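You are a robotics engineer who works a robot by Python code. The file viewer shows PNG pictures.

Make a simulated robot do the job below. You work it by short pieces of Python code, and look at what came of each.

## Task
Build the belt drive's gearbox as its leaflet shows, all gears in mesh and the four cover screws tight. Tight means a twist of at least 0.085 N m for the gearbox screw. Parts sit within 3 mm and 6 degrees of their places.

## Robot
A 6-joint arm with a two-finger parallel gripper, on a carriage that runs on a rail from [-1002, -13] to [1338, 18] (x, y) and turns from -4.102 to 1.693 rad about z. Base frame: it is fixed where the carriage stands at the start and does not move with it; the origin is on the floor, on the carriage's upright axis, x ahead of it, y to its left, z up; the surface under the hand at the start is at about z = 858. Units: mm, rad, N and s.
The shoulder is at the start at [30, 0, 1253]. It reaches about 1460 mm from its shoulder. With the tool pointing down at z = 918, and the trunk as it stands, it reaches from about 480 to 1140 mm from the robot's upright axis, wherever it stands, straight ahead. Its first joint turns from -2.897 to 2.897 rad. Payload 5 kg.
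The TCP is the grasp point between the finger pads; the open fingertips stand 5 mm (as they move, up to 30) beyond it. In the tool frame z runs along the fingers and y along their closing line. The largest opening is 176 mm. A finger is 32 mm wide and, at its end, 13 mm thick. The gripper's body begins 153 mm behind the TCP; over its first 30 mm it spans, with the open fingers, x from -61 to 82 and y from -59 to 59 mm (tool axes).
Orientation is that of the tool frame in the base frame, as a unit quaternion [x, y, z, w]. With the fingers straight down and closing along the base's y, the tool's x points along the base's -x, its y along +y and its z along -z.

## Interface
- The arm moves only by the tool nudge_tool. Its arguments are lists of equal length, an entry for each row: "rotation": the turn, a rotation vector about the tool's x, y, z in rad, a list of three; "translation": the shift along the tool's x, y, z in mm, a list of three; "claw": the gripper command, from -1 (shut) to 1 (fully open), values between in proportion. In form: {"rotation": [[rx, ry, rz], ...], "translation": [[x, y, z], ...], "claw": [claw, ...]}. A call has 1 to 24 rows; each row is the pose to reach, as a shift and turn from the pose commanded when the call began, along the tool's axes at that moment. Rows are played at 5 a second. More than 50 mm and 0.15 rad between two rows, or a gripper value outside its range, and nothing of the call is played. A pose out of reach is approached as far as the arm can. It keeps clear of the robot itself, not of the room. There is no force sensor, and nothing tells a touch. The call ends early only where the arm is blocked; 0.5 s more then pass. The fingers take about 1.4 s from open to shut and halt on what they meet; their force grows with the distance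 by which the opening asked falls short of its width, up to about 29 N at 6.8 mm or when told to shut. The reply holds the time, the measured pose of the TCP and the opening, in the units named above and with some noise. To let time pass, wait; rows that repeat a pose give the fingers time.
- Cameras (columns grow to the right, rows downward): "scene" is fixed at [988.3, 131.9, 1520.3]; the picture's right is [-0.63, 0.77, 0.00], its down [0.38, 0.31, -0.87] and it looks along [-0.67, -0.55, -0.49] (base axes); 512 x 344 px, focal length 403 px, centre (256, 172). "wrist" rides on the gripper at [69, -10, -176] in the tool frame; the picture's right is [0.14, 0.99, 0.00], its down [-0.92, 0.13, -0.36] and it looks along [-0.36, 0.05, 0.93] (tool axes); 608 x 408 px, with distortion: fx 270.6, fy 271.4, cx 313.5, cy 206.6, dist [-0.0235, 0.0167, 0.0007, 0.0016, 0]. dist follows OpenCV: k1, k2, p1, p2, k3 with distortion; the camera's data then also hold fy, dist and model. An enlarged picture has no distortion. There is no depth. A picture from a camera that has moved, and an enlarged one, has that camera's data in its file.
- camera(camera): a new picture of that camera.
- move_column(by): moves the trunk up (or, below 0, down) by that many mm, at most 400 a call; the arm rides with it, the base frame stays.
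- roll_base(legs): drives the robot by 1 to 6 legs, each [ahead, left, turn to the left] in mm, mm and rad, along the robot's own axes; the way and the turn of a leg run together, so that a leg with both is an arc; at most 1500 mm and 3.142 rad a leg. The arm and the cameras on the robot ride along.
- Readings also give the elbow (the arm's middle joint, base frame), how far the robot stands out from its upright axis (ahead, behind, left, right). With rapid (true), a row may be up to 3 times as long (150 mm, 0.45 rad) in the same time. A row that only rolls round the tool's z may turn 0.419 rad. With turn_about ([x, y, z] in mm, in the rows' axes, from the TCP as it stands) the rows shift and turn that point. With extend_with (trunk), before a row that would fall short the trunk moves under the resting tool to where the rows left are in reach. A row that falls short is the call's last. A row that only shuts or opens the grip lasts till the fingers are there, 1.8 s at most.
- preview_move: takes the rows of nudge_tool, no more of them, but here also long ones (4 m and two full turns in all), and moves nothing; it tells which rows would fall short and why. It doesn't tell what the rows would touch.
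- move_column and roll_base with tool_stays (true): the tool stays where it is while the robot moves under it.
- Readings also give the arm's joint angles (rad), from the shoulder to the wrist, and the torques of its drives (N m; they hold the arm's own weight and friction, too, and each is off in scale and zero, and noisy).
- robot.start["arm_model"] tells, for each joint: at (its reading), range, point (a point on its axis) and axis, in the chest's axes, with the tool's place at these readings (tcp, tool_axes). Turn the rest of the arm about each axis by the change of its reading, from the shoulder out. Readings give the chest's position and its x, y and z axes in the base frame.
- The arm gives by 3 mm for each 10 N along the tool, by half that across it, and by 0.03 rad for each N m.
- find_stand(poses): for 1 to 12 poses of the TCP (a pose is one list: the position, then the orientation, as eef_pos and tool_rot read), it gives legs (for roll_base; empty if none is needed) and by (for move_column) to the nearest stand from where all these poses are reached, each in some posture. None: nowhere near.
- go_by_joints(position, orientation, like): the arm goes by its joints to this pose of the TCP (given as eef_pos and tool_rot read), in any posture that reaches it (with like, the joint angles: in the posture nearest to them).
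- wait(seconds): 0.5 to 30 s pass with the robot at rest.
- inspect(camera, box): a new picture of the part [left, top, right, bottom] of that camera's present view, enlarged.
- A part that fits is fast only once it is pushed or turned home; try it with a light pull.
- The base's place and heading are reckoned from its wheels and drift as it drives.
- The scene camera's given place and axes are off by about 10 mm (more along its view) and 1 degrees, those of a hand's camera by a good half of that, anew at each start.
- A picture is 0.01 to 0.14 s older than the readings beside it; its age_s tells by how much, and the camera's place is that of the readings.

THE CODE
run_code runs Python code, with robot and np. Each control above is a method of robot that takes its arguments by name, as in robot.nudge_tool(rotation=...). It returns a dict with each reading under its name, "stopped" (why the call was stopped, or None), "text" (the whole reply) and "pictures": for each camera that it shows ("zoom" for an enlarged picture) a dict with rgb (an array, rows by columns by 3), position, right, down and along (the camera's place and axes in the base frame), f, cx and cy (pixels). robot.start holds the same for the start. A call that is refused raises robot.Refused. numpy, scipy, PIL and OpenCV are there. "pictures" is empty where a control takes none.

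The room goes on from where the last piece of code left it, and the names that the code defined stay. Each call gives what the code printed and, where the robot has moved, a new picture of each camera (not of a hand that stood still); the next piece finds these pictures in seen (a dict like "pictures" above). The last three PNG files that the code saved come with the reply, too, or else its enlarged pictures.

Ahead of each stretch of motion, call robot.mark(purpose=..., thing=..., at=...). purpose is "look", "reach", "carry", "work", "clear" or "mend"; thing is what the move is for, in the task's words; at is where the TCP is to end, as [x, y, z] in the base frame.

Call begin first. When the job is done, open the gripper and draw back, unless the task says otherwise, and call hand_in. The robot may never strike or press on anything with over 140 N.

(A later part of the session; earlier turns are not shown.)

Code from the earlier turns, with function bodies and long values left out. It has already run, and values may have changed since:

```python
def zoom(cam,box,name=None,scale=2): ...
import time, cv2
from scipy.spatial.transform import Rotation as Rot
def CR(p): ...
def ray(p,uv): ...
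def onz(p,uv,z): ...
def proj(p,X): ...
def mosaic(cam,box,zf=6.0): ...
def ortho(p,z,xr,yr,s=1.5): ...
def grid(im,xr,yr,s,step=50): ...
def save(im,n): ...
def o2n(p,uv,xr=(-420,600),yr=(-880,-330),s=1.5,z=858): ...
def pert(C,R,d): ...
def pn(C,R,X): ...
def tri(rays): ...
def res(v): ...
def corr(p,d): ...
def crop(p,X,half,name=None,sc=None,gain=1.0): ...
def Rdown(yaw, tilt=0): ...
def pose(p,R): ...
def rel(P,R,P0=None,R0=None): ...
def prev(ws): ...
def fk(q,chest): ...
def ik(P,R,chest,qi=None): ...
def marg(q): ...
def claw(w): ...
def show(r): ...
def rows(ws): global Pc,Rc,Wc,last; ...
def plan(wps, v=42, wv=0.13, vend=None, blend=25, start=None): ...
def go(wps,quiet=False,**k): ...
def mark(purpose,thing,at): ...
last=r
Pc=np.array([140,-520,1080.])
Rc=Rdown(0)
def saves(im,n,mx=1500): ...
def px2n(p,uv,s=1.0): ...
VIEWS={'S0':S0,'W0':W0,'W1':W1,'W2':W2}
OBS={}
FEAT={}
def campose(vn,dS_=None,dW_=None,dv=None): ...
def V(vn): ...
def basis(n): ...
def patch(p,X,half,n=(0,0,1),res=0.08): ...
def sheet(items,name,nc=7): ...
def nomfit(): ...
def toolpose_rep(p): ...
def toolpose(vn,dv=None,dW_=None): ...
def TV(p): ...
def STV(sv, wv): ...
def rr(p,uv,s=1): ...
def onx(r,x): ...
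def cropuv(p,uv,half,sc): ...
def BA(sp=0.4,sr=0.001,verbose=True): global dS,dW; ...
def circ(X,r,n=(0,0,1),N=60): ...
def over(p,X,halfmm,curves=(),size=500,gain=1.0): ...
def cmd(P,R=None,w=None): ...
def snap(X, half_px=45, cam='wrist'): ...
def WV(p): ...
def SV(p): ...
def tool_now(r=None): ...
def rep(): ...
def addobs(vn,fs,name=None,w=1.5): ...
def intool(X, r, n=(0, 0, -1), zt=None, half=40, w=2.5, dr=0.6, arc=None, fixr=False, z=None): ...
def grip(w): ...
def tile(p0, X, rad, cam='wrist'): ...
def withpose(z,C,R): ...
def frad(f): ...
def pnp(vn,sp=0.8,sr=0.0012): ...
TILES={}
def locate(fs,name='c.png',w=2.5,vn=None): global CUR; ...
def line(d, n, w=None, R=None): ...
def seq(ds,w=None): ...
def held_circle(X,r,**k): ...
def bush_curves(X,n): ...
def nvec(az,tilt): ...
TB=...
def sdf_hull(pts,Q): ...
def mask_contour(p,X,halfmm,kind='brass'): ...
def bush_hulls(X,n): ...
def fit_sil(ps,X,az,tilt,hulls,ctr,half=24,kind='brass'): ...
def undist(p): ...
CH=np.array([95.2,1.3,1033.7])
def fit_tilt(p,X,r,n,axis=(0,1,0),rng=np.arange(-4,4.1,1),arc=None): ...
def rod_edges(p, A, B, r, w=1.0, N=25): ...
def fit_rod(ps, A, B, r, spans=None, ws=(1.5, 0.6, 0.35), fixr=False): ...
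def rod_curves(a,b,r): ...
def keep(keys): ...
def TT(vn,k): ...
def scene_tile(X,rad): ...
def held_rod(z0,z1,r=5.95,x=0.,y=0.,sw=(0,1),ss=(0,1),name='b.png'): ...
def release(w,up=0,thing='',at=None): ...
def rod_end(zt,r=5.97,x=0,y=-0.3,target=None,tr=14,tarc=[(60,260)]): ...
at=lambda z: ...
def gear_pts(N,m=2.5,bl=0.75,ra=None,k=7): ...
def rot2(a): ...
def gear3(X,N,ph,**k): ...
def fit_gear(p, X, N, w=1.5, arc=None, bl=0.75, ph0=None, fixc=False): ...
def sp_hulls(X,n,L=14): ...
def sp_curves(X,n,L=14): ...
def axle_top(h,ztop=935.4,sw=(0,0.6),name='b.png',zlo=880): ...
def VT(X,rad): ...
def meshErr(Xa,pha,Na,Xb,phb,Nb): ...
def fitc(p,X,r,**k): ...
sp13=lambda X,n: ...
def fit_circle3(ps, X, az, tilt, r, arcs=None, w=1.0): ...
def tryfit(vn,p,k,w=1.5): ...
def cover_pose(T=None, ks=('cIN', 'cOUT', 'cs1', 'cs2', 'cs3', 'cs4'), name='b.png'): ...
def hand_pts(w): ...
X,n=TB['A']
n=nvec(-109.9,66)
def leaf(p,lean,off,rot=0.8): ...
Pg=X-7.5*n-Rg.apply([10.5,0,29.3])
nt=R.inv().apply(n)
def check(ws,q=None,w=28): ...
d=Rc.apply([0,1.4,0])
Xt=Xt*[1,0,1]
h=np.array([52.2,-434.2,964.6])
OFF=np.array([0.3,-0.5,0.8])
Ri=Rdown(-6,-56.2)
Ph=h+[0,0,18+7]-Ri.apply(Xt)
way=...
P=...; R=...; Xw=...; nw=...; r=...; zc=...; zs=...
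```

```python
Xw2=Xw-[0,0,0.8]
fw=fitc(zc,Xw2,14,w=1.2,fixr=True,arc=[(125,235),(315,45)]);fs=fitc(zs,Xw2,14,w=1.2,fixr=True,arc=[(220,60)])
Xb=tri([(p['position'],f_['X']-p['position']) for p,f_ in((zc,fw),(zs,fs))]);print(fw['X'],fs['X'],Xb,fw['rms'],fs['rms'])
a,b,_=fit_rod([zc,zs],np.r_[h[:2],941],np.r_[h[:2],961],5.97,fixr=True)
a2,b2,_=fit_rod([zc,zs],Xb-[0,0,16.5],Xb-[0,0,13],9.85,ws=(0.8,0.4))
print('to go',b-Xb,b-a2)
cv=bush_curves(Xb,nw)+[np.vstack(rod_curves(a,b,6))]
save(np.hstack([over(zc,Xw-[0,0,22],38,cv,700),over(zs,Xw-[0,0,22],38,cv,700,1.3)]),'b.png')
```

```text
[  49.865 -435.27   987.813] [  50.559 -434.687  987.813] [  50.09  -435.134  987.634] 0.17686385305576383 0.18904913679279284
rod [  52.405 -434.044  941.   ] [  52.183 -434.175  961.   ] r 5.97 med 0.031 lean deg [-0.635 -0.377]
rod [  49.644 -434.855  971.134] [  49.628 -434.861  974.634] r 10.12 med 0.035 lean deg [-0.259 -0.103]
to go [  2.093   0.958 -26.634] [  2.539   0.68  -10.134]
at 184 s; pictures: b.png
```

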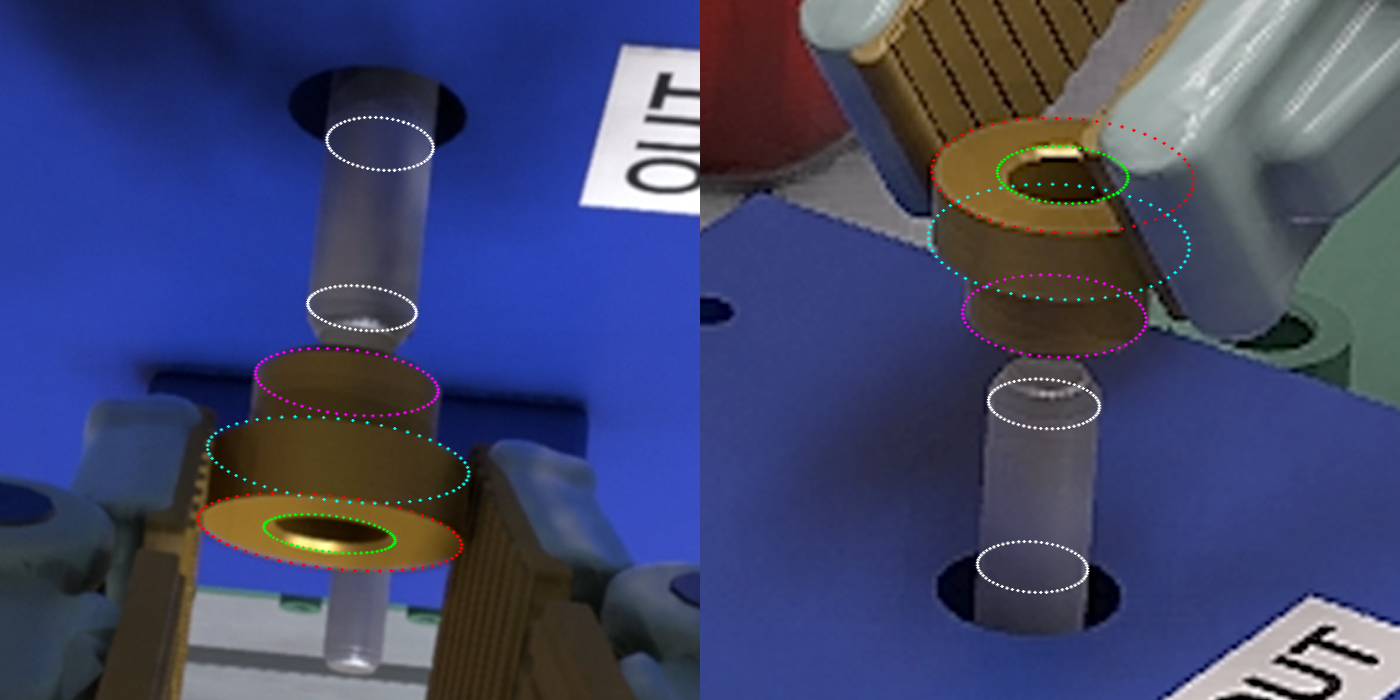

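```python
Xt=R.inv().apply(Xb-P);low=(P+R.apply(hand_pts(28)))[:,2].min();print(Xt,low)
dz=low-938.3;c=np.array([1.5,0.55,0])
mark('work','fifth bushing',P+c-[0,0,dz])
r=rows(seq([c+[0,0,-z] for z in(1.5,4,7,11,17,24,30,33.5,dz)]));show(r)
P,R=locate(['Cs2','Cs4'],None)
Xw=P+R.apply(Xt);print('top',Xw,'hole',FEAT['COUT'],'lowest',(P+R.apply(hand_pts(28)))[:,2].min())
zc=VT(Xw,35);zs=scene_tile(Xw,35)
cv=bush_curves(Xw,R.apply(nt))+[circ(FEAT['COUT'],10.08)]
save(np.hstack([over(zc,Xw-[0,0,5],30,cv,600),over(zs,Xw-[0,0,5],30,cv,600,1.3)]),'b.png')
```

```text
[ 5.402 -0.199 24.404] 975.02238291702
t 186.1 pos [  36.4 -432.3  973.1] err [ 0.496 -0.989  3.936] roterr [-0.006 -0.008 -0.003] w 28.0 chest [95.3, 1.3, 1033.6] stop None
   q [2.306, 0.49, 0.0, 2.316, 0.812, 1.203, -2.859] tq [5.99, -41.66, 2.68, -10.22, -1.55, 0.18, 0.06]
W67 res None
  tool [  36.76  -432.195  973.305] off [ 0.857 -0.884  4.141] rot off [-6.435 -7.058 -3.135] rep-diff [0. 0. 0.]
top [  54.04  -434.369  955.375] hole [  51.723 -434.705  937.45 ] lowest 942.7426546677826
at 186 s; pictures: scene, wrist, b.png
```

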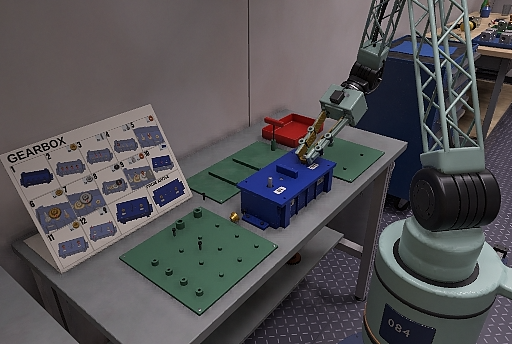

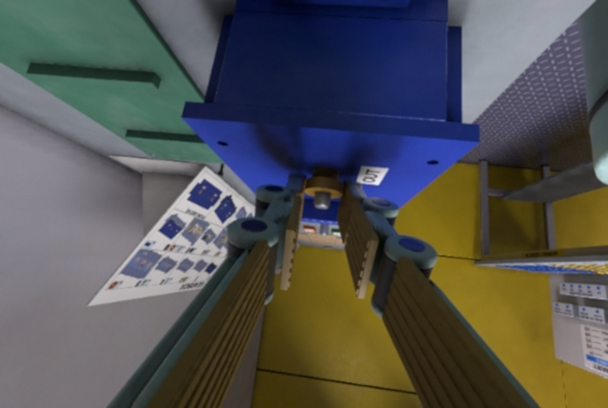

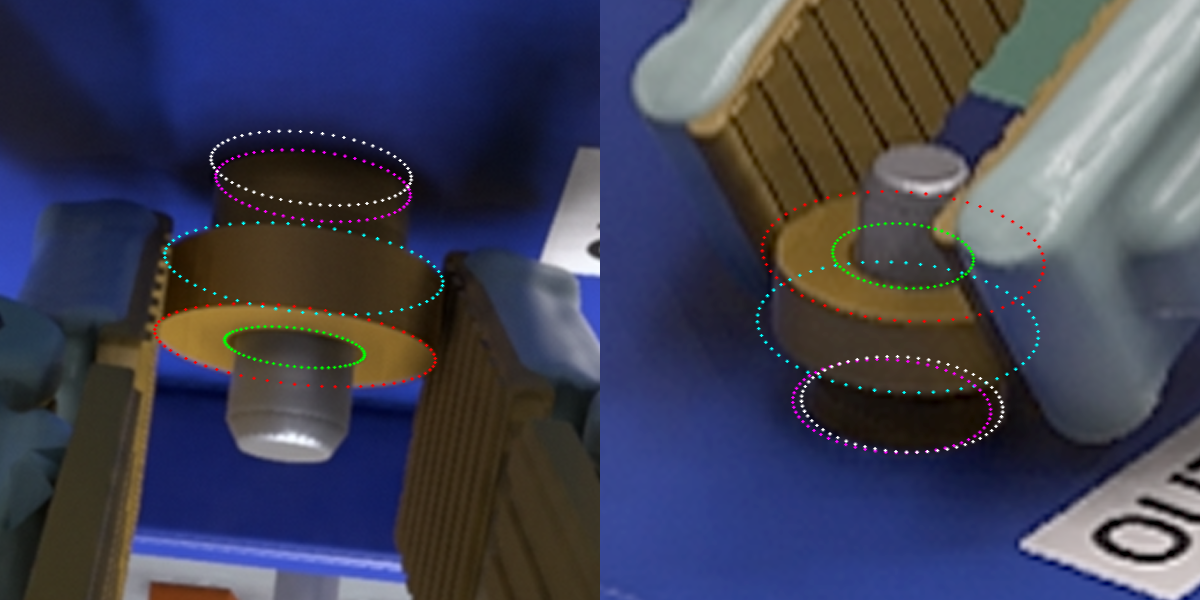

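```python
vn=CUR[2];p0=withpose(VIEWS[vn],*campose(vn));it=[]
for k in['Cs2','Cs4']:
    z=withpose(tile(p0,FEAT[k],10),*campose(vn));f=fitc(z,FEAT[k],3.5,w=5,dr=0.3);print(k,f['X']-FEAT[k],f['r'],f['rms'],f['ok']);it.append((k,f['vis']));OBS[vn,k]=(f['n'],0.0003)
for k in['Cs1','Cs3','Cs4']:
    z=scene_tile(FEAT[k],10);f=fitc(z,FEAT[k],3.35,w=1.5,dr=0.2);print('scene',k,f['X']-FEAT[k],f['rms']);it.append((k,f['vis']))
print(pnp(vn));P,R=toolpose(vn);R=Rot.from_matrix(R);CUR=(P,R,vn)
Xw=P+R.apply(Xt);zc=VT(Xw,25);zs=scene_tile(Xw,25)
fw=fitc(zc,Xw,14,w=1.5,fixr=True,arc=[(125,235),(315,45)]);fs=fitc(zs,Xw,14,w=2,fixr=True,arc=[(250,60)])
Xb=tri([(p['position'],f_['X']-p['position']) for p,f_ in((zc,fw),(zs,fs))]);print(Xw,fw['X'],fs['X'],Xb,'hole',FEAT['COUT'])
cv=bush_curves(Xb,R.apply(nt))+[circ(FEAT['COUT'],10.08)]
save(np.hstack([over(zc,Xw-[0,0,5],26,cv,700,1.8),over(zs,Xw-[0,0,5],26,cv,700,1.8)]),'b.png');sheet(it,'c.png')
```

```text
Cs2 [ 4.836 -1.4    0.   ] 3.477879728822854 0.06340158907244117 1.0
Cs4 [4.267 0.741 0.   ] 3.503647842988189 0.05066349312397067 1.0
scene Cs1 [0.03  0.137 0.   ] 0.08417829689996748
scene Cs3 [0.087 0.148 0.   ] 0.06626598345661938
scene Cs4 [0.241 0.064 0.   ] 0.09064754486181333
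{'Cs2': [-0.0, -0.4], 'Cs4': [0.1, 0.3]}
[  52.039 -434.287  954.244] [  52.276 -434.163  954.244] [  51.736 -434.293  954.244] [  51.923 -434.164  954.351] hole [  51.723 -434.705  937.45 ]
at 186 s; pictures: b.png, c.png
```

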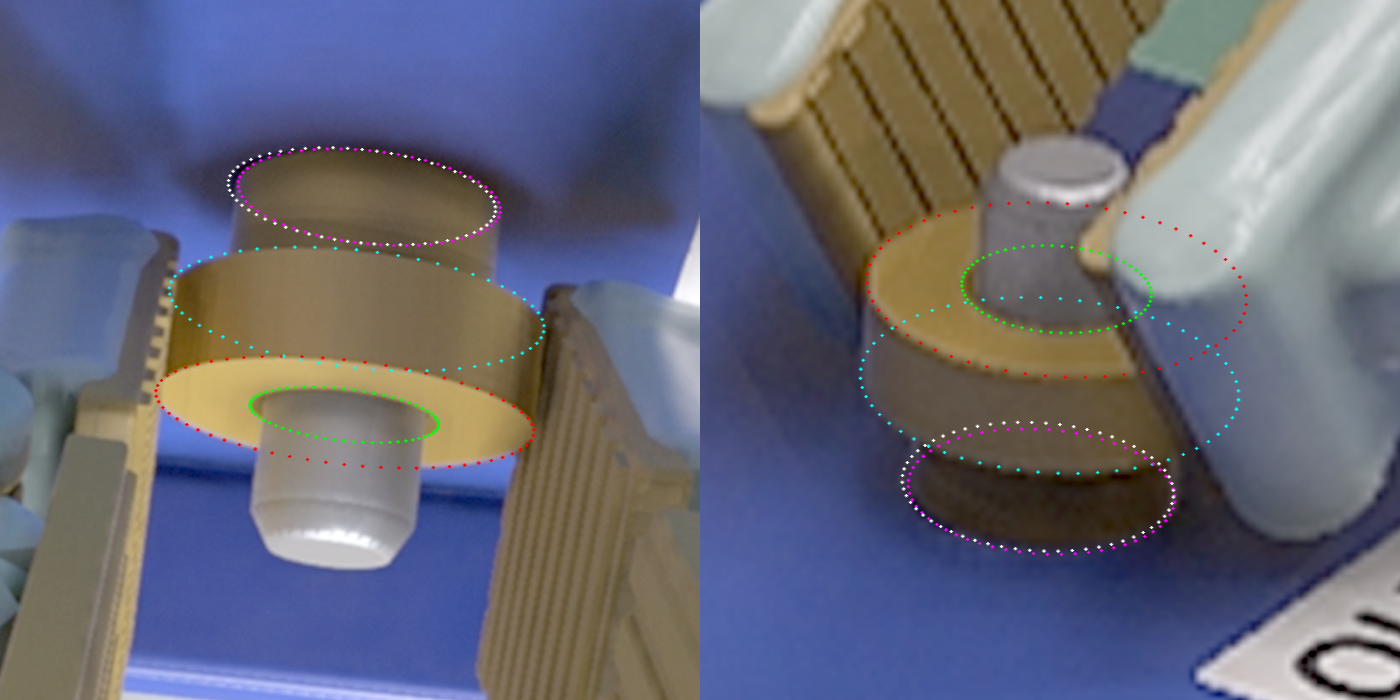

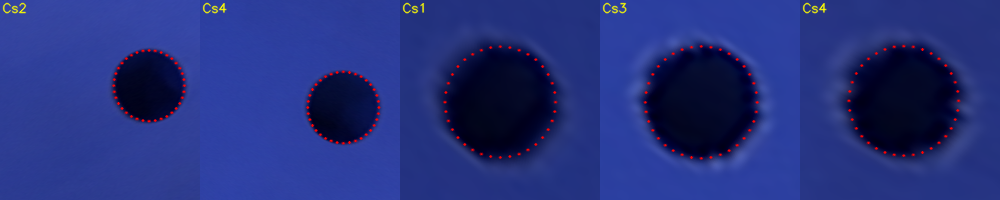

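```python
mark('work','fifth bushing',[35,-432.7,969])
r=rows(seq([[-0.1,-0.5,1.0],[-0.2,-0.9,0.3]]));show(r)
P,R=locate(['Cs2','Cs4'],None,w=5)
Xw=P+R.apply(Xt);print('top',Xw,'lowest',(P+R.apply(hand_pts(28)))[:,2].min())
zs=scene_tile(Xw,25);save(over(zs,Xw-[0,0,5],26,bush_curves(Xw,R.apply(nt))+[circ(FEAT['COUT'],10.08)],600,1.8),'b.png')
```

```text
t 186.8 pos [  38.1 -431.6  970.9] err [2.396 0.611 1.436] roterr [-0.002  0.001  0.002] w 28.0 chest [95.4, 1.3, 1033.4] stop None
   q [2.299, 0.489, 0.0, 2.313, 0.808, 1.199, -2.848] tq [4.67, -44.42, 2.9, -11.64, 0.99, 2.81, -0.04]
W68 res {'Cs4': [-0.0, 0.1], 'Cs2': [0.0, -0.2]}
  tool [  35.294 -432.994  971.105] off [-0.41  -0.783  1.642] rot off [-0.325 -1.149 -1.033] rep-diff [0.57  0.471 2.505]
top [  52.471 -435.021  953.061] lowest 940.5789628368578
at 187 s; pictures: scene, wrist, b.png
```

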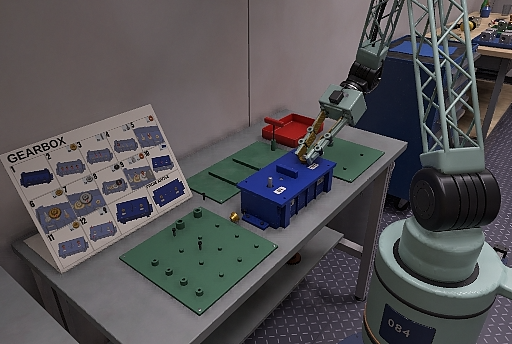

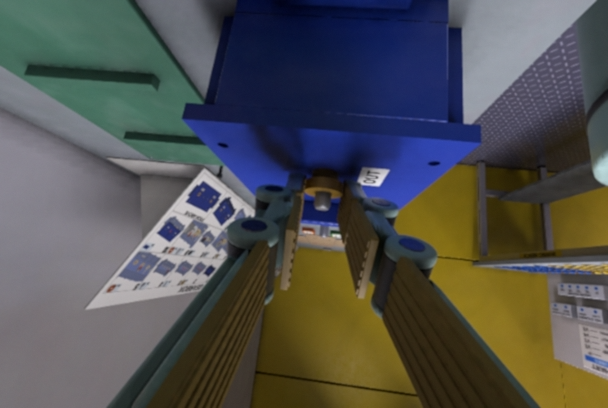

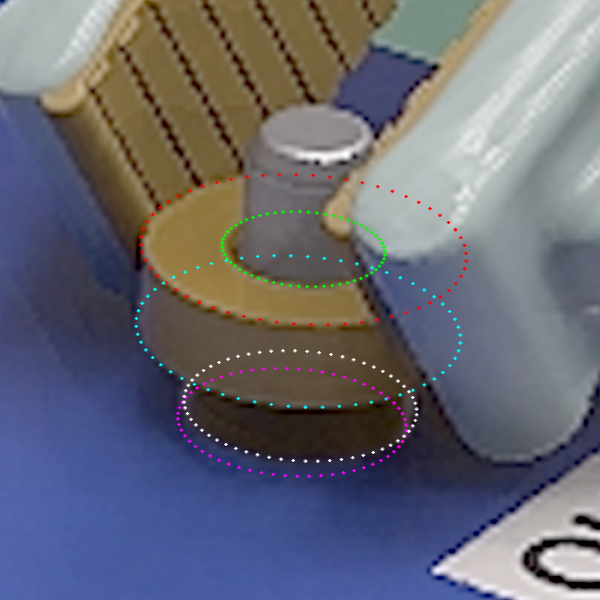

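```python
import inspect as _i
show(last)
w=robot.camera(camera='wrist')['pictures']['wrist'];s=robot.camera(camera='scene')['pictures']['scene']
save(w['rgb'],'a.png')
z=scene_tile(FEAT['COUT']+[0,0,10],40)
save(z['rgb'],'b.png')
save(cv2.resize(s['rgb'],None,fx=2.5,fy=2.5,interpolation=cv2.INTER_CUBIC),'c.png')
print(FEAT['COUT'],Xt,nt)
```

```text
t 186.8 pos [  38.1 -431.6  970.9] err [2.396 0.611 1.436] roterr [-0.002  0.001  0.002] w 28.0 chest [95.4, 1.3, 1033.4] stop None
   q [2.299, 0.489, 0.0, 2.313, 0.808, 1.199, -2.848] tq [4.67, -44.42, 2.9, -11.64, 0.99, 2.81, -0.04]
[  51.723 -434.705  937.45 ] [ 5.402 -0.199 24.404] [-0.831 -0.005 -0.556]
at 187 s; pictures: a.png, b.png, c.png
```

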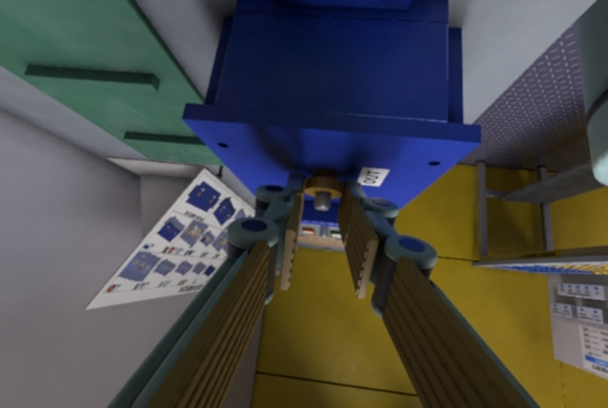

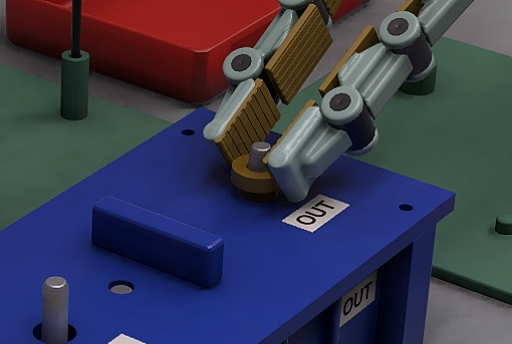

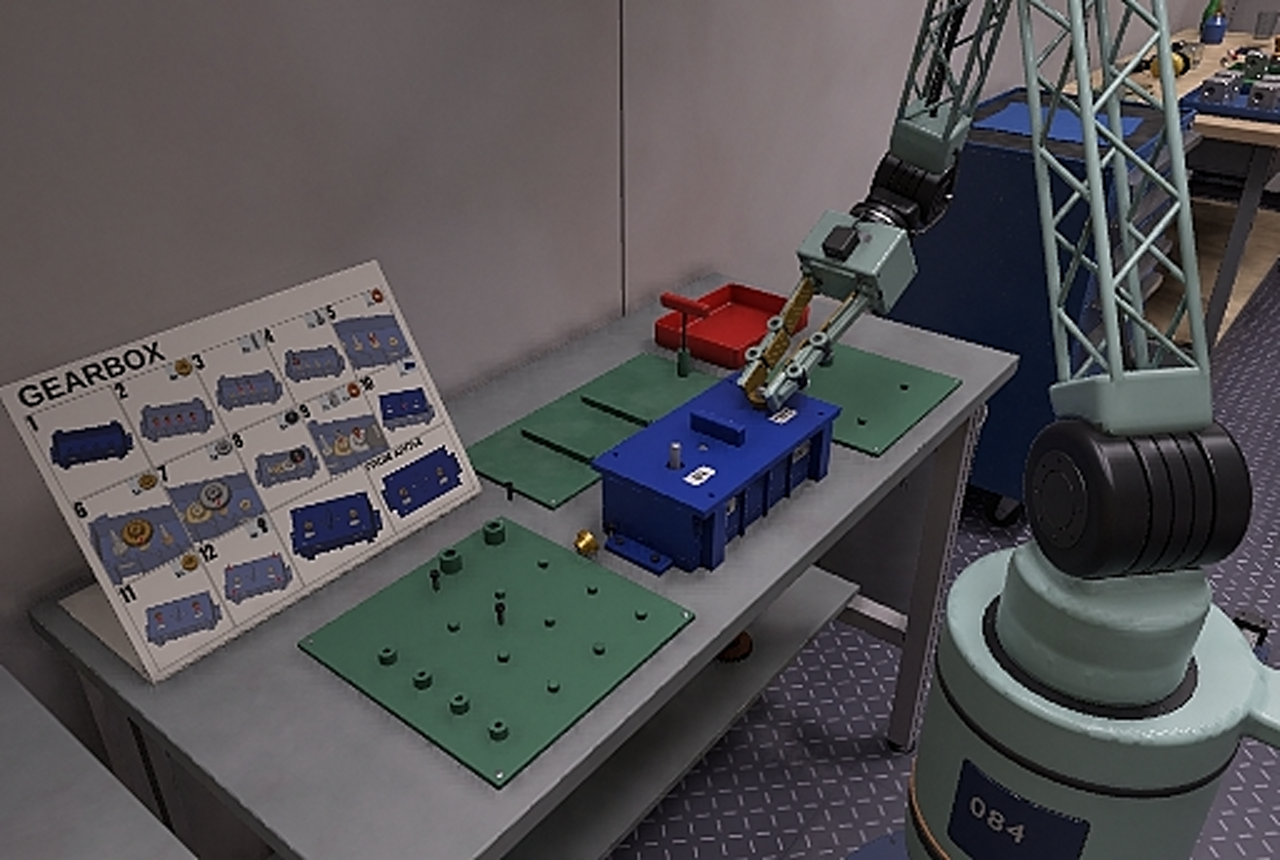

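```python
mark('carry','bushing',Pc+OFF+[0,0,-2])
r=rows(seq([[0,0,-1.0],[0,0,-2.0]]))
mark('clear','bushing',Pc+OFF)
r=rows([(Pc.copy(),Rc,38)]);show(r)
X=FEAT['COUT']+[0,0,8]
z=scene_tile(X,22)
save(over(z,X,24,bush_curves(X,np.array([0,0,1.])),size=800),'b.png')
```

```text
t 188.1 pos [  36.3 -433.2  967.9] err [ 0.596 -0.989  0.436] roterr [-0.002  0.001  0.002] w 37.9 chest [95.4, 1.4, 1033.5] stop None
   q [2.3, 0.494, 0.0, 2.314, 0.81, 1.196, -2.855] tq [5.46, -44.63, 2.81, -12.28, 0.94, 2.64, 0.04]
at 188 s; pictures: scene, wrist, b.png
```

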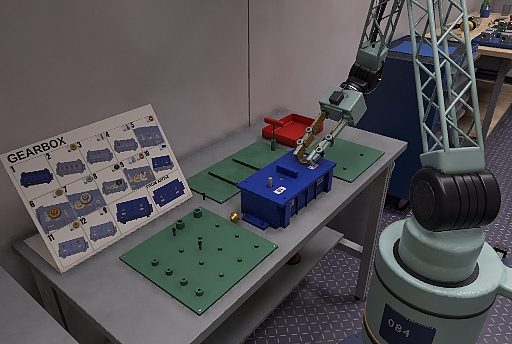

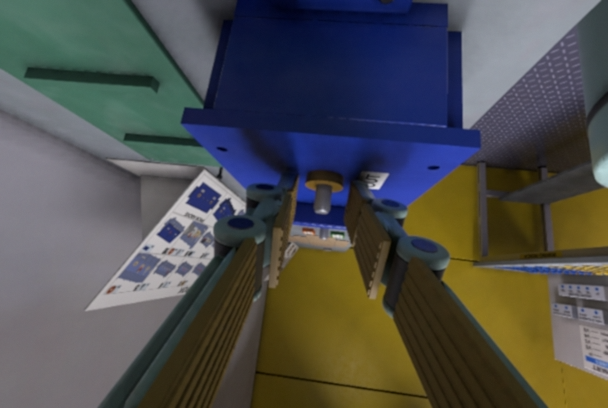

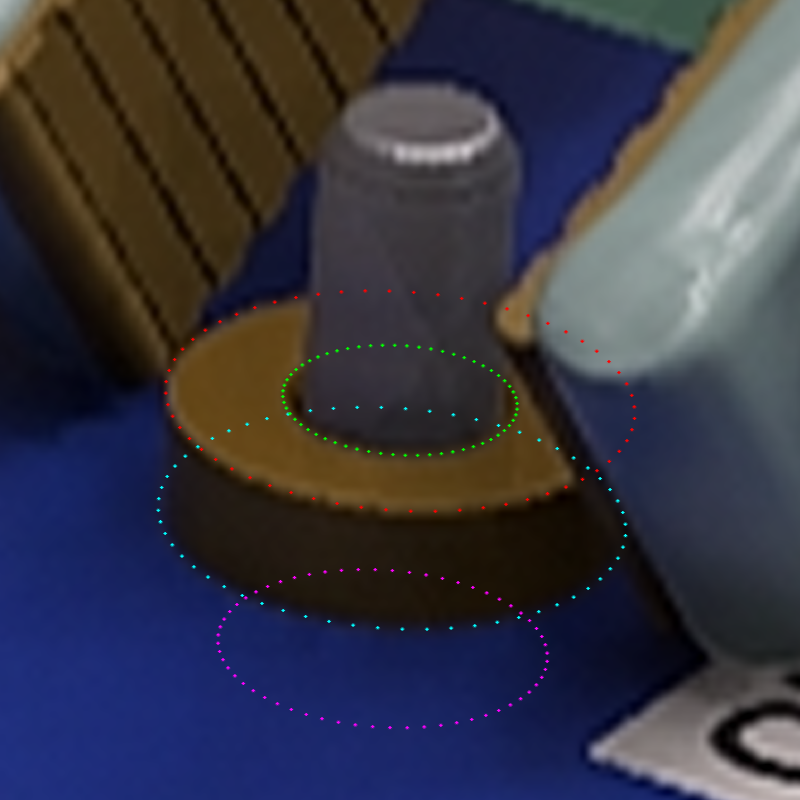

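```python
print(TB['B']);print([k for k in TILES if k[1] in('B','scr1','scr2','scr3','scr4','key')])
XB,nB=TB['B'][0],TB['B'][1] if len(TB['B'])==2 else None
z=scene_tile(np.array([305,-480,858.]),35);save(cv2.resize(z['rgb'],None,fx=2,fy=2,interpolation=cv2.INTER_CUBIC),'a.png')
save(cv2.resize(TILES['W64','B']['rgb'],None,fx=2,fy=2,interpolation=cv2.INTER_CUBIC),'b.png')
save(cv2.resize(TILES['W23','B']['rgb'],None,fx=2,fy=2,interpolation=cv2.INTER_CUBIC),'c.png')
```

```text
(array([ 311.674, -482.107,  863.372]), array([-0.906,  0.19 ,  0.379]))
[('W23', 'scr1'), ('W23', 'scr4'), ('W23', 'B'), ('W23', 'scr3'), ('W44', 'key'), ('W52', 'scr2'), ('W52', 'B'), ('W64', 'scr1'), ('W64', 'scr3'), ('W64', 'B')]
at 188 s; pictures: a.png, b.png, c.png
```

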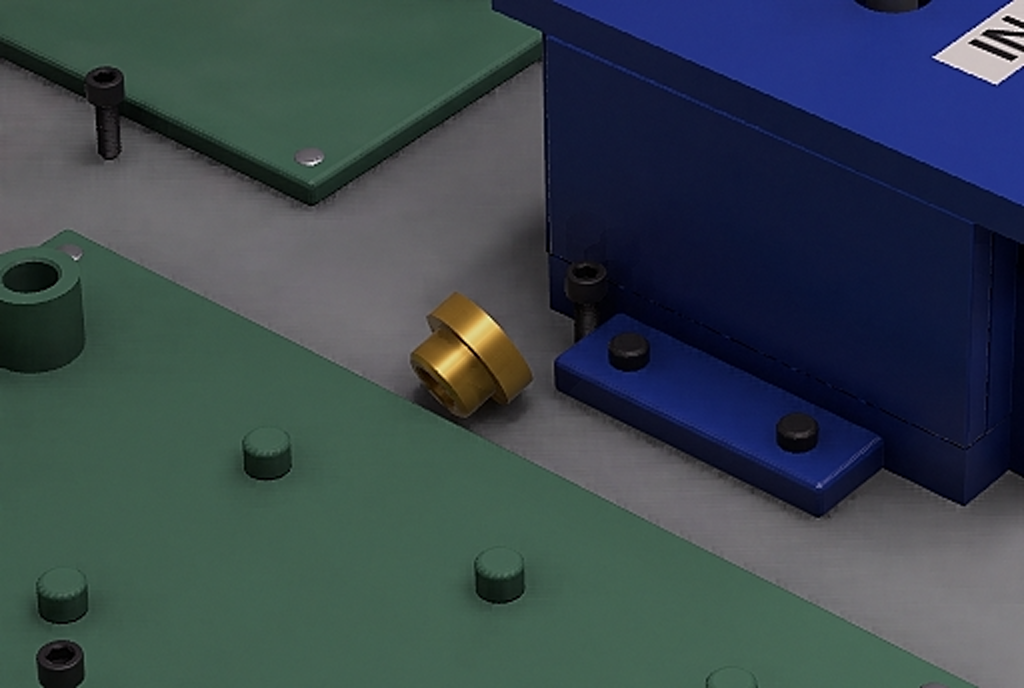

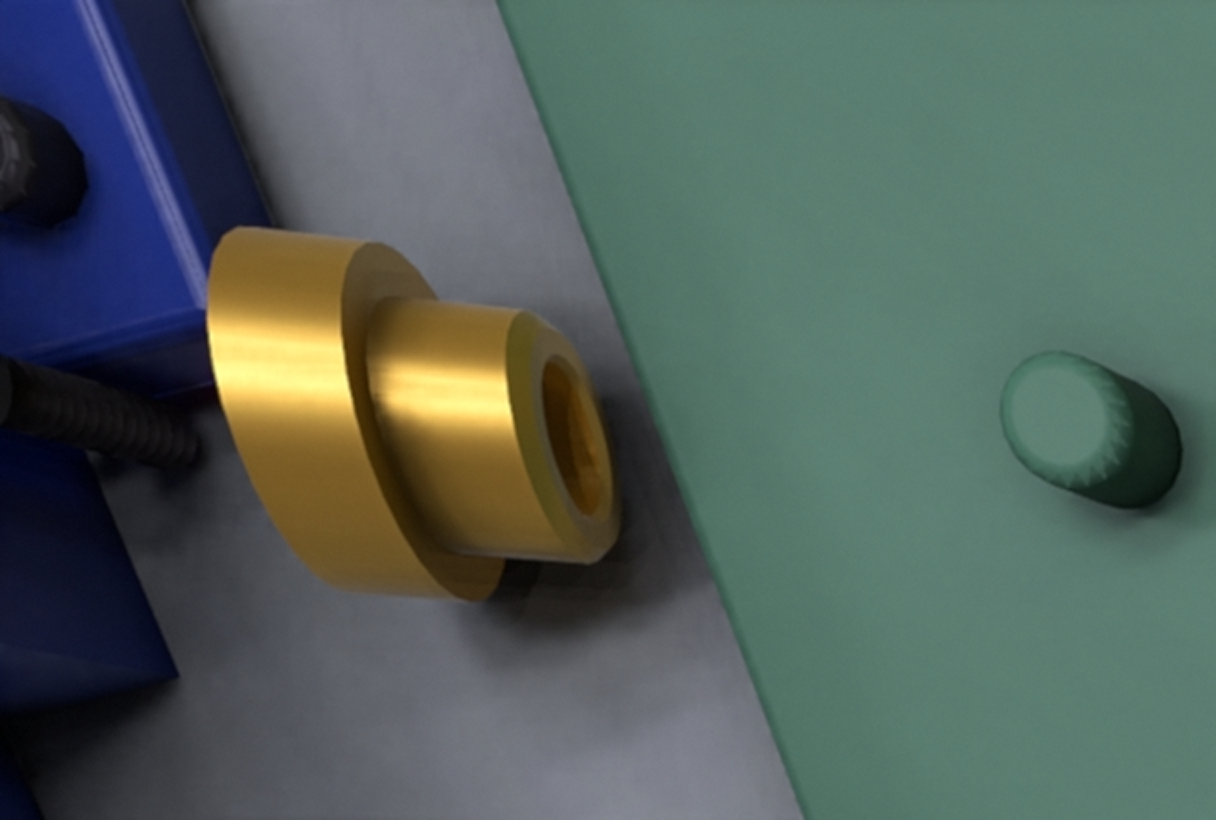

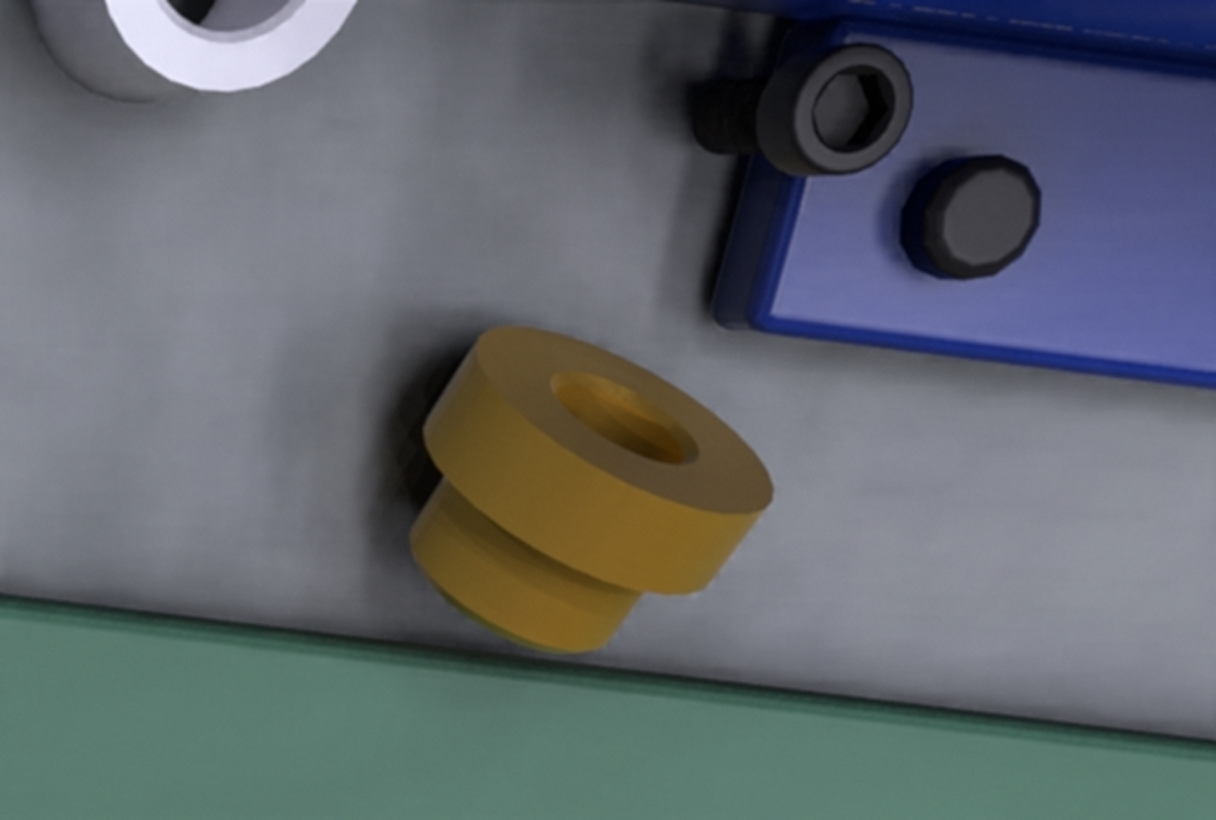

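```python
XB,nB=TB['B'];cB=XB-4*nB
RB=Rdown(-12,0);ex=RB.apply([1,0,0]);PB=np.r_[(cB+4*ex)[:2],889.0];print(cB,PB)
OFF=np.array([0.6,-0.5,0.9])
way=[(Pc+[-6,0,42],Rc,38),cmd([170,-455,1030],Rdown(-9,-25),38),cmd([PB[0]+2,PB[1],1020],RB,38),cmd([PB[0],PB[1],925],RB,37)]
ws=plan(way,blend=30);check(ws,w=38)
for P_,R_,_ in ws: print(P_.round(0),np.degrees(np.arccos(-R_.apply([0,0,1])[2])).round(0))
```

```text
[ 315.297 -482.867  861.856] [ 311.384 -482.036  889.   ]
rows 14 joint margin 0.18 max step 0.33 end [ 1.204  0.307  0.     2.301 -0.     0.533 -0.994] lowest [957, 978, 982, 985, 989, 993, 992, 990, 989, 975, 945, 920, 903, 893]
[  33. -432.  987.] 56.0
[  39. -434. 1010.] 54.0
[  70. -439. 1015.] 47.0
[ 102. -444. 1020.] 40.0
[ 134. -449. 1024.] 33.0
[ 167. -454. 1028.] 26.0
[ 205. -461. 1027.] 19.0
[ 244. -469. 1024.] 12.0
[ 284. -476. 1021.] 5.0
code111:6: RuntimeWarning: invalid value encountered in arccos
  for P_,R_,_ in ws: print(P_.round(0),np.degrees(np.arccos(-R_.apply([0,0,1])[2])).round(0))
[ 309. -481. 1006.] nan
[ 312. -482.  976.] nan
[ 311. -482.  951.] nan
[ 311. -482.  934.] nan
[ 311. -482.  924.] nan
at 188 s; pictures: none, as the robot has not moved
```

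```python
mark('clear','bushing',Pc+OFF+[-3,0,42])
ws=plan(way,blend=30)
mark('reach','bushing',PB)
r=go(way,blend=30)
P,R=locate(['Cs1','Cs3','CIN','CA1','k1','k2','k3','k4','rv1','rv2','rv3','rvA','rvB','rvC','rvD','rvE','rvF','hold'])
z=VT(cB,32)
def pads(P,R,w,zs=(31,)):
    cs=[]
    for sy in(-1,1):
        pts=[]
        for zz in zs:
            for t in np.linspace(-16,16,25): pts+=[[t,sy*w/2,zz],[t,sy*(w/2+13),zz]]
            for t in np.linspace(0,13,10): pts+=[[-16,sy*(w/2+t),zz],[16,sy*(w/2+t),zz]]
        cs.append(P+R.apply(pts))
    return cs
save(over(z,cB,40,bush_curves(XB,nB)+[np.vstack(pads(PB,RB,37))],size=900,gain=1.3),'b.png')
```

```text
t 192.3 pos [ 310.4 -483.3  925.6] err [-0.384 -1.764  1.5  ] roterr [0.002 0.004 0.001] w 37.5 chest [95.4, 1.3, 1033.5] stop None
   q [1.203, 0.309, 0.0, 2.293, -0.005, 0.545, -0.991] tq [4.86, -38.2, 3.18, -17.98, 0.06, -0.07, 0.03]
W69 res {'Cs1': [-0.9, -2.1], 'Cs3': [0.2, 1.1], 'CIN': [1.6, -0.7], 'k1': [-0.2, -0.4], 'k2': [-0.3, -0.3], 'k3': [-0.6, -0.5], 'rv3': [-0.3, 0.6], 'rvA': [-0.6, 0.8], 'rvB': [-0.7, -0.1], 'rvF': [1.8, 0.6]}
  tool [ 309.771 -483.36   925.545] off [-1.013 -1.824  1.445] rot off [3.458 2.632 0.192] rep-diff [ 1.238  0.157 -1.064]
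at 192 s; pictures: scene, wrist, c.png, b.png
```

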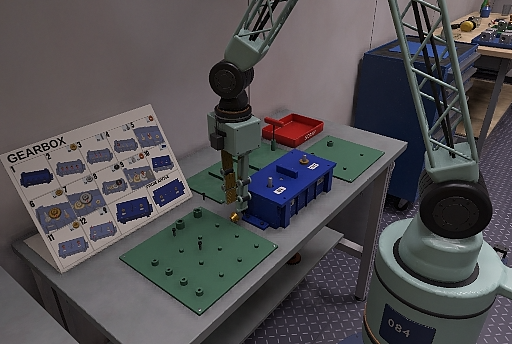

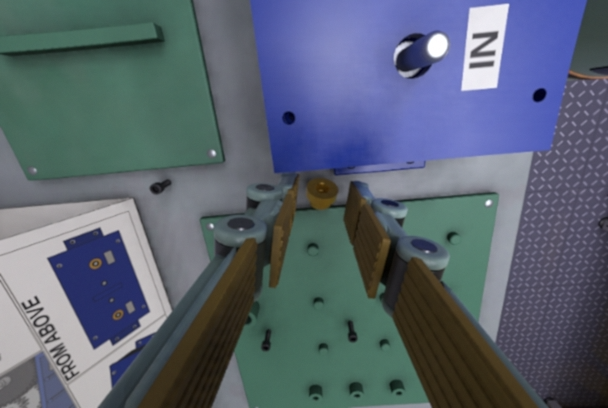

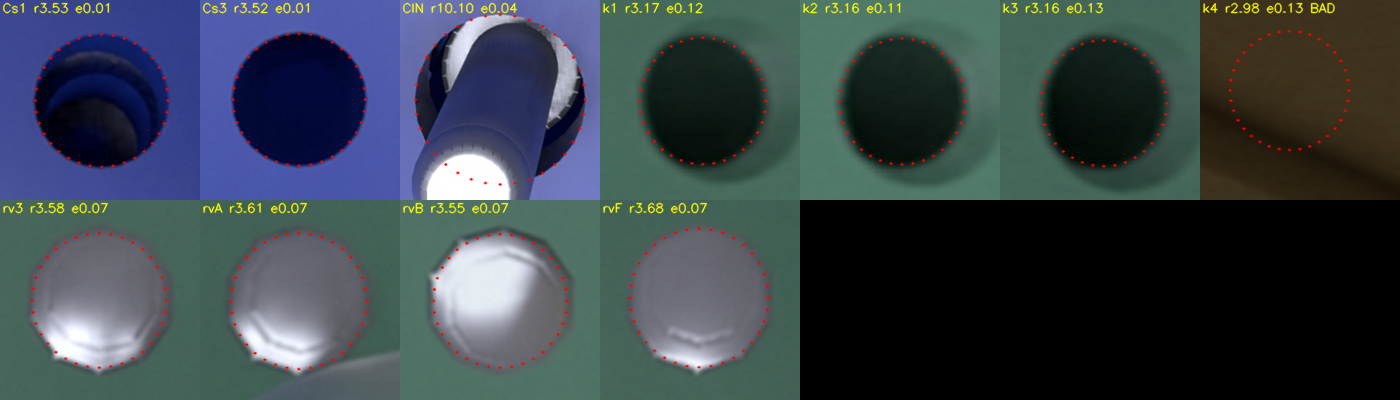

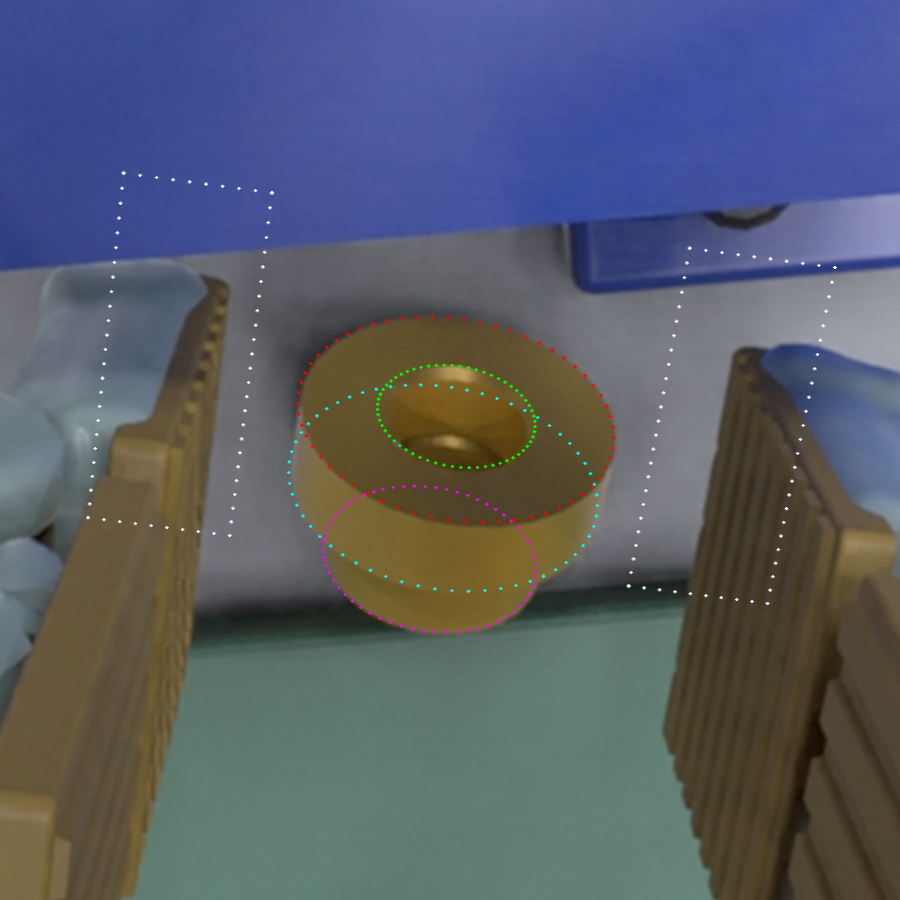

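```python
keep({k:(FEAT[k]-[0,0,10],20) for k in('scr1','scr2','scr3')})
keep({'INtop':(np.array([224.5,-432.4,960]),14)})
z=TT('W69','INtop');f=fitc(z,np.array([224.5,-432.4,964.6]),4.5,w=1.5,dr=0.6);print({k:v for k,v in f.items() if k not in('vis',)})
OFF=np.array([-0.6,-1.3,1.0])
r=go([cmd(PB,RB,37)],v=25,vend=6)
P,R=locate(['Cs1','Cs3','CIN','k1','k2','k3','rv3','rvA','rvB','rvF'],name=None)
z=VT(cB,32)
save(over(z,cB,30,bush_curves(XB,nB),size=900,gain=1.3),'b.png')
print('flange centre in tool',R.inv().apply(cB-P))
z=scene_tile(np.array([305,-480,868.]),35);save(cv2.resize(z['rgb'],None,fx=2,fy=2,interpolation=cv2.INTER_CUBIC),'a.png')
```

```text
{'X': array([ 224.335, -432.823,  964.6  ]), 'r': np.float64(4.005505473574768), 'rms': np.float64(0.057880947120741474), 'ok': np.float64(1.0), 'n': array([ 0.461, -0.597]), 'pix': np.float64(0.114885032825189), 'con': np.float64(124.0)}
t 193.4 pos [ 312.9 -480.9  888.6] err [ 0.916 -0.164  0.6  ] roterr [0.006 0.003 0.003] w 37.5 chest [95.4, 1.5, 1033.6] stop None
   q [1.196, 0.363, 0.0, 2.323, -0.005, 0.463, -0.984] tq [5.64, -37.53, 2.76, -14.86, -0.01, -0.13, -0.01]
W70 res {'Cs1': [-2.3, -0.9], 'CIN': [1.0, 0.5], 'rv3': [0.2, 0.1], 'rvA': [0.9, 0.7], 'rvB': [-0.8, -0.2]}
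  tool [ 312.334 -480.721  889.696] off [0.35  0.015 1.696] rot off [ 5.069  2.6   -0.004] rep-diff [-0.194  0.024 -0.297]
flange centre in tool [-3.444 -1.607 27.821]
at 193 s; pictures: scene, wrist, b.png, a.png
```

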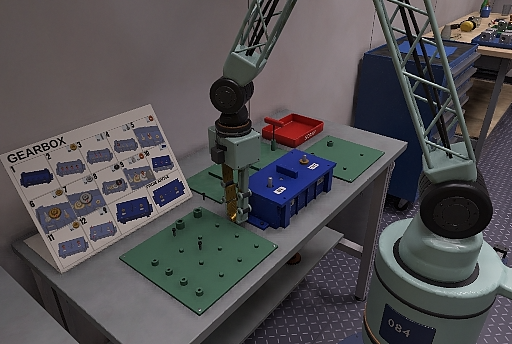

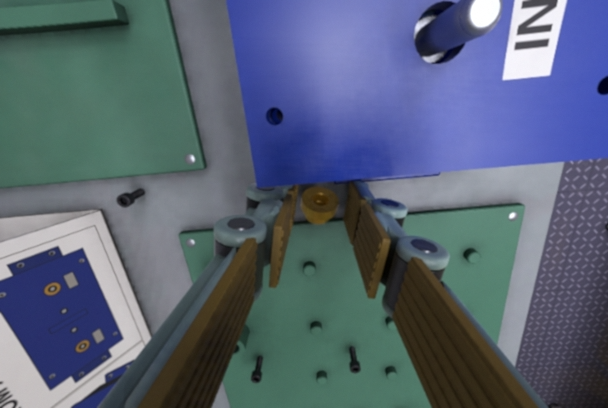

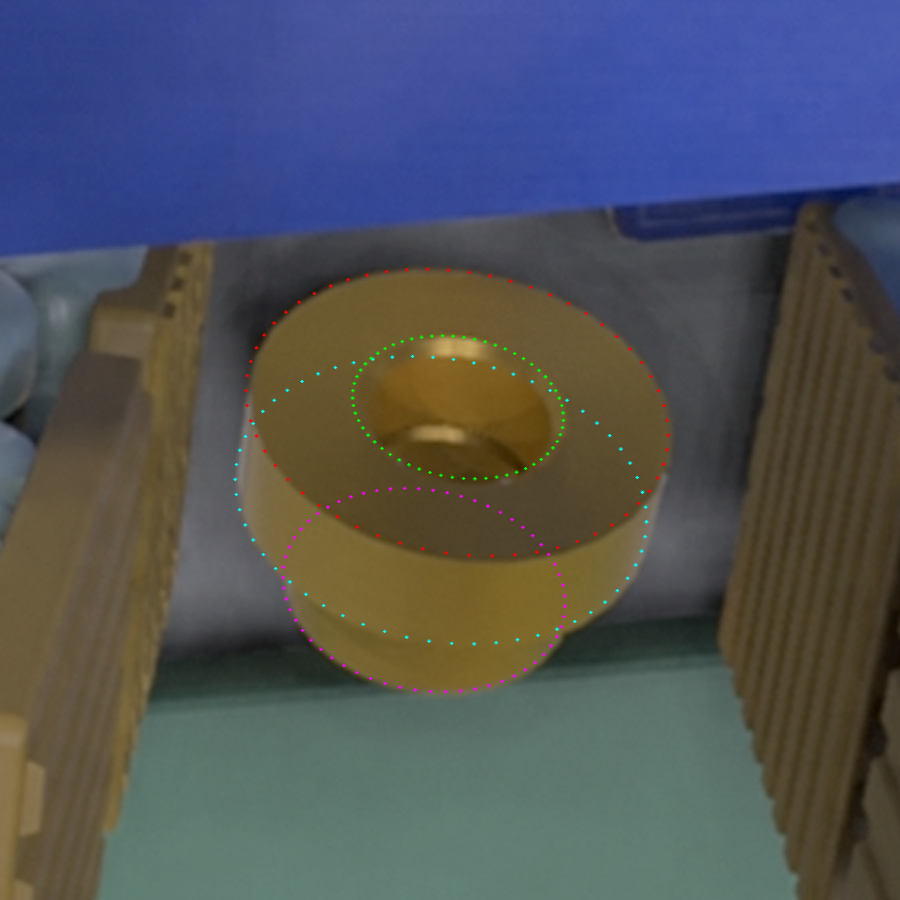

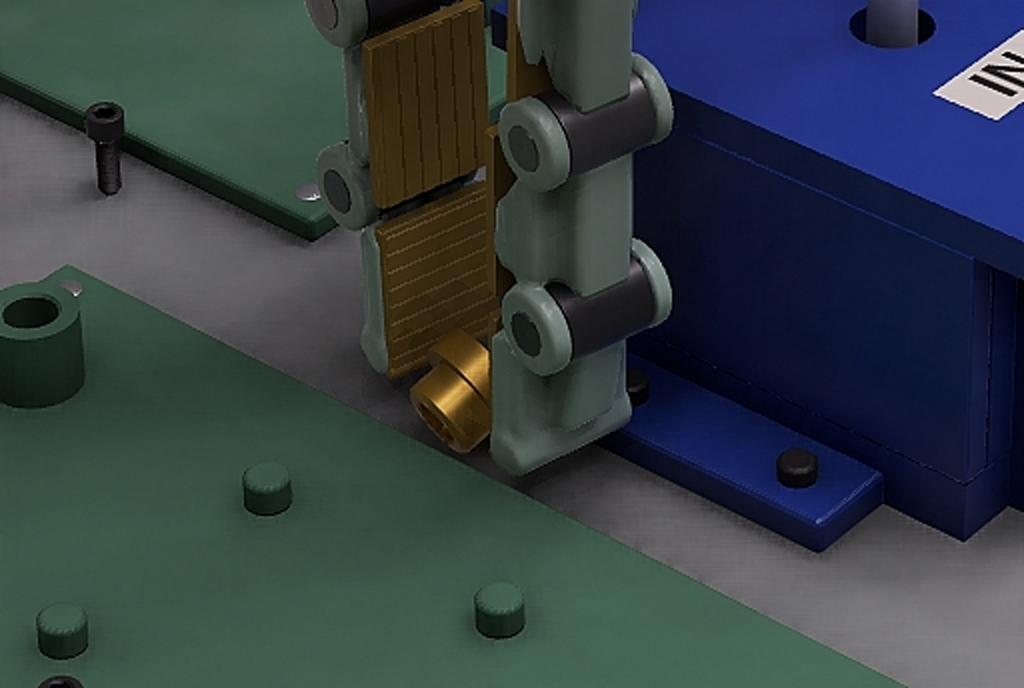

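```python
r=rows(seq([[-1.0,-0.9,-1.2]]));r=grip(0)
P,R=locate(['Cs1','Cs3','CIN','k1','k2','k3','rv3','rvA','rvB','rvF'],name=None)
z=VT(cB,32)
save(over(z,cB,30,bush_curves(XB,nB),size=900,gain=1.3),'b.png')
print('flange centre in tool',R.inv().apply(cB-P))
```

```text
grip 28.0 t 194.5
W71 res {'Cs1': [-2.3, -0.9], 'CIN': [0.9, 0.2], 'rv3': [0.6, 0.6], 'rvA': [0.6, 0.6], 'rvB': [-1.2, -0.1]}
  tool [ 310.987 -480.522  889.444] off [0.003 1.114 2.644] rot off [ 3.634 -5.62  -3.16 ] rep-diff [-0.263  0.488 -0.763]
flange centre in tool [-4.577 -1.514 27.603]
at 195 s; pictures: scene, wrist, b.png
```

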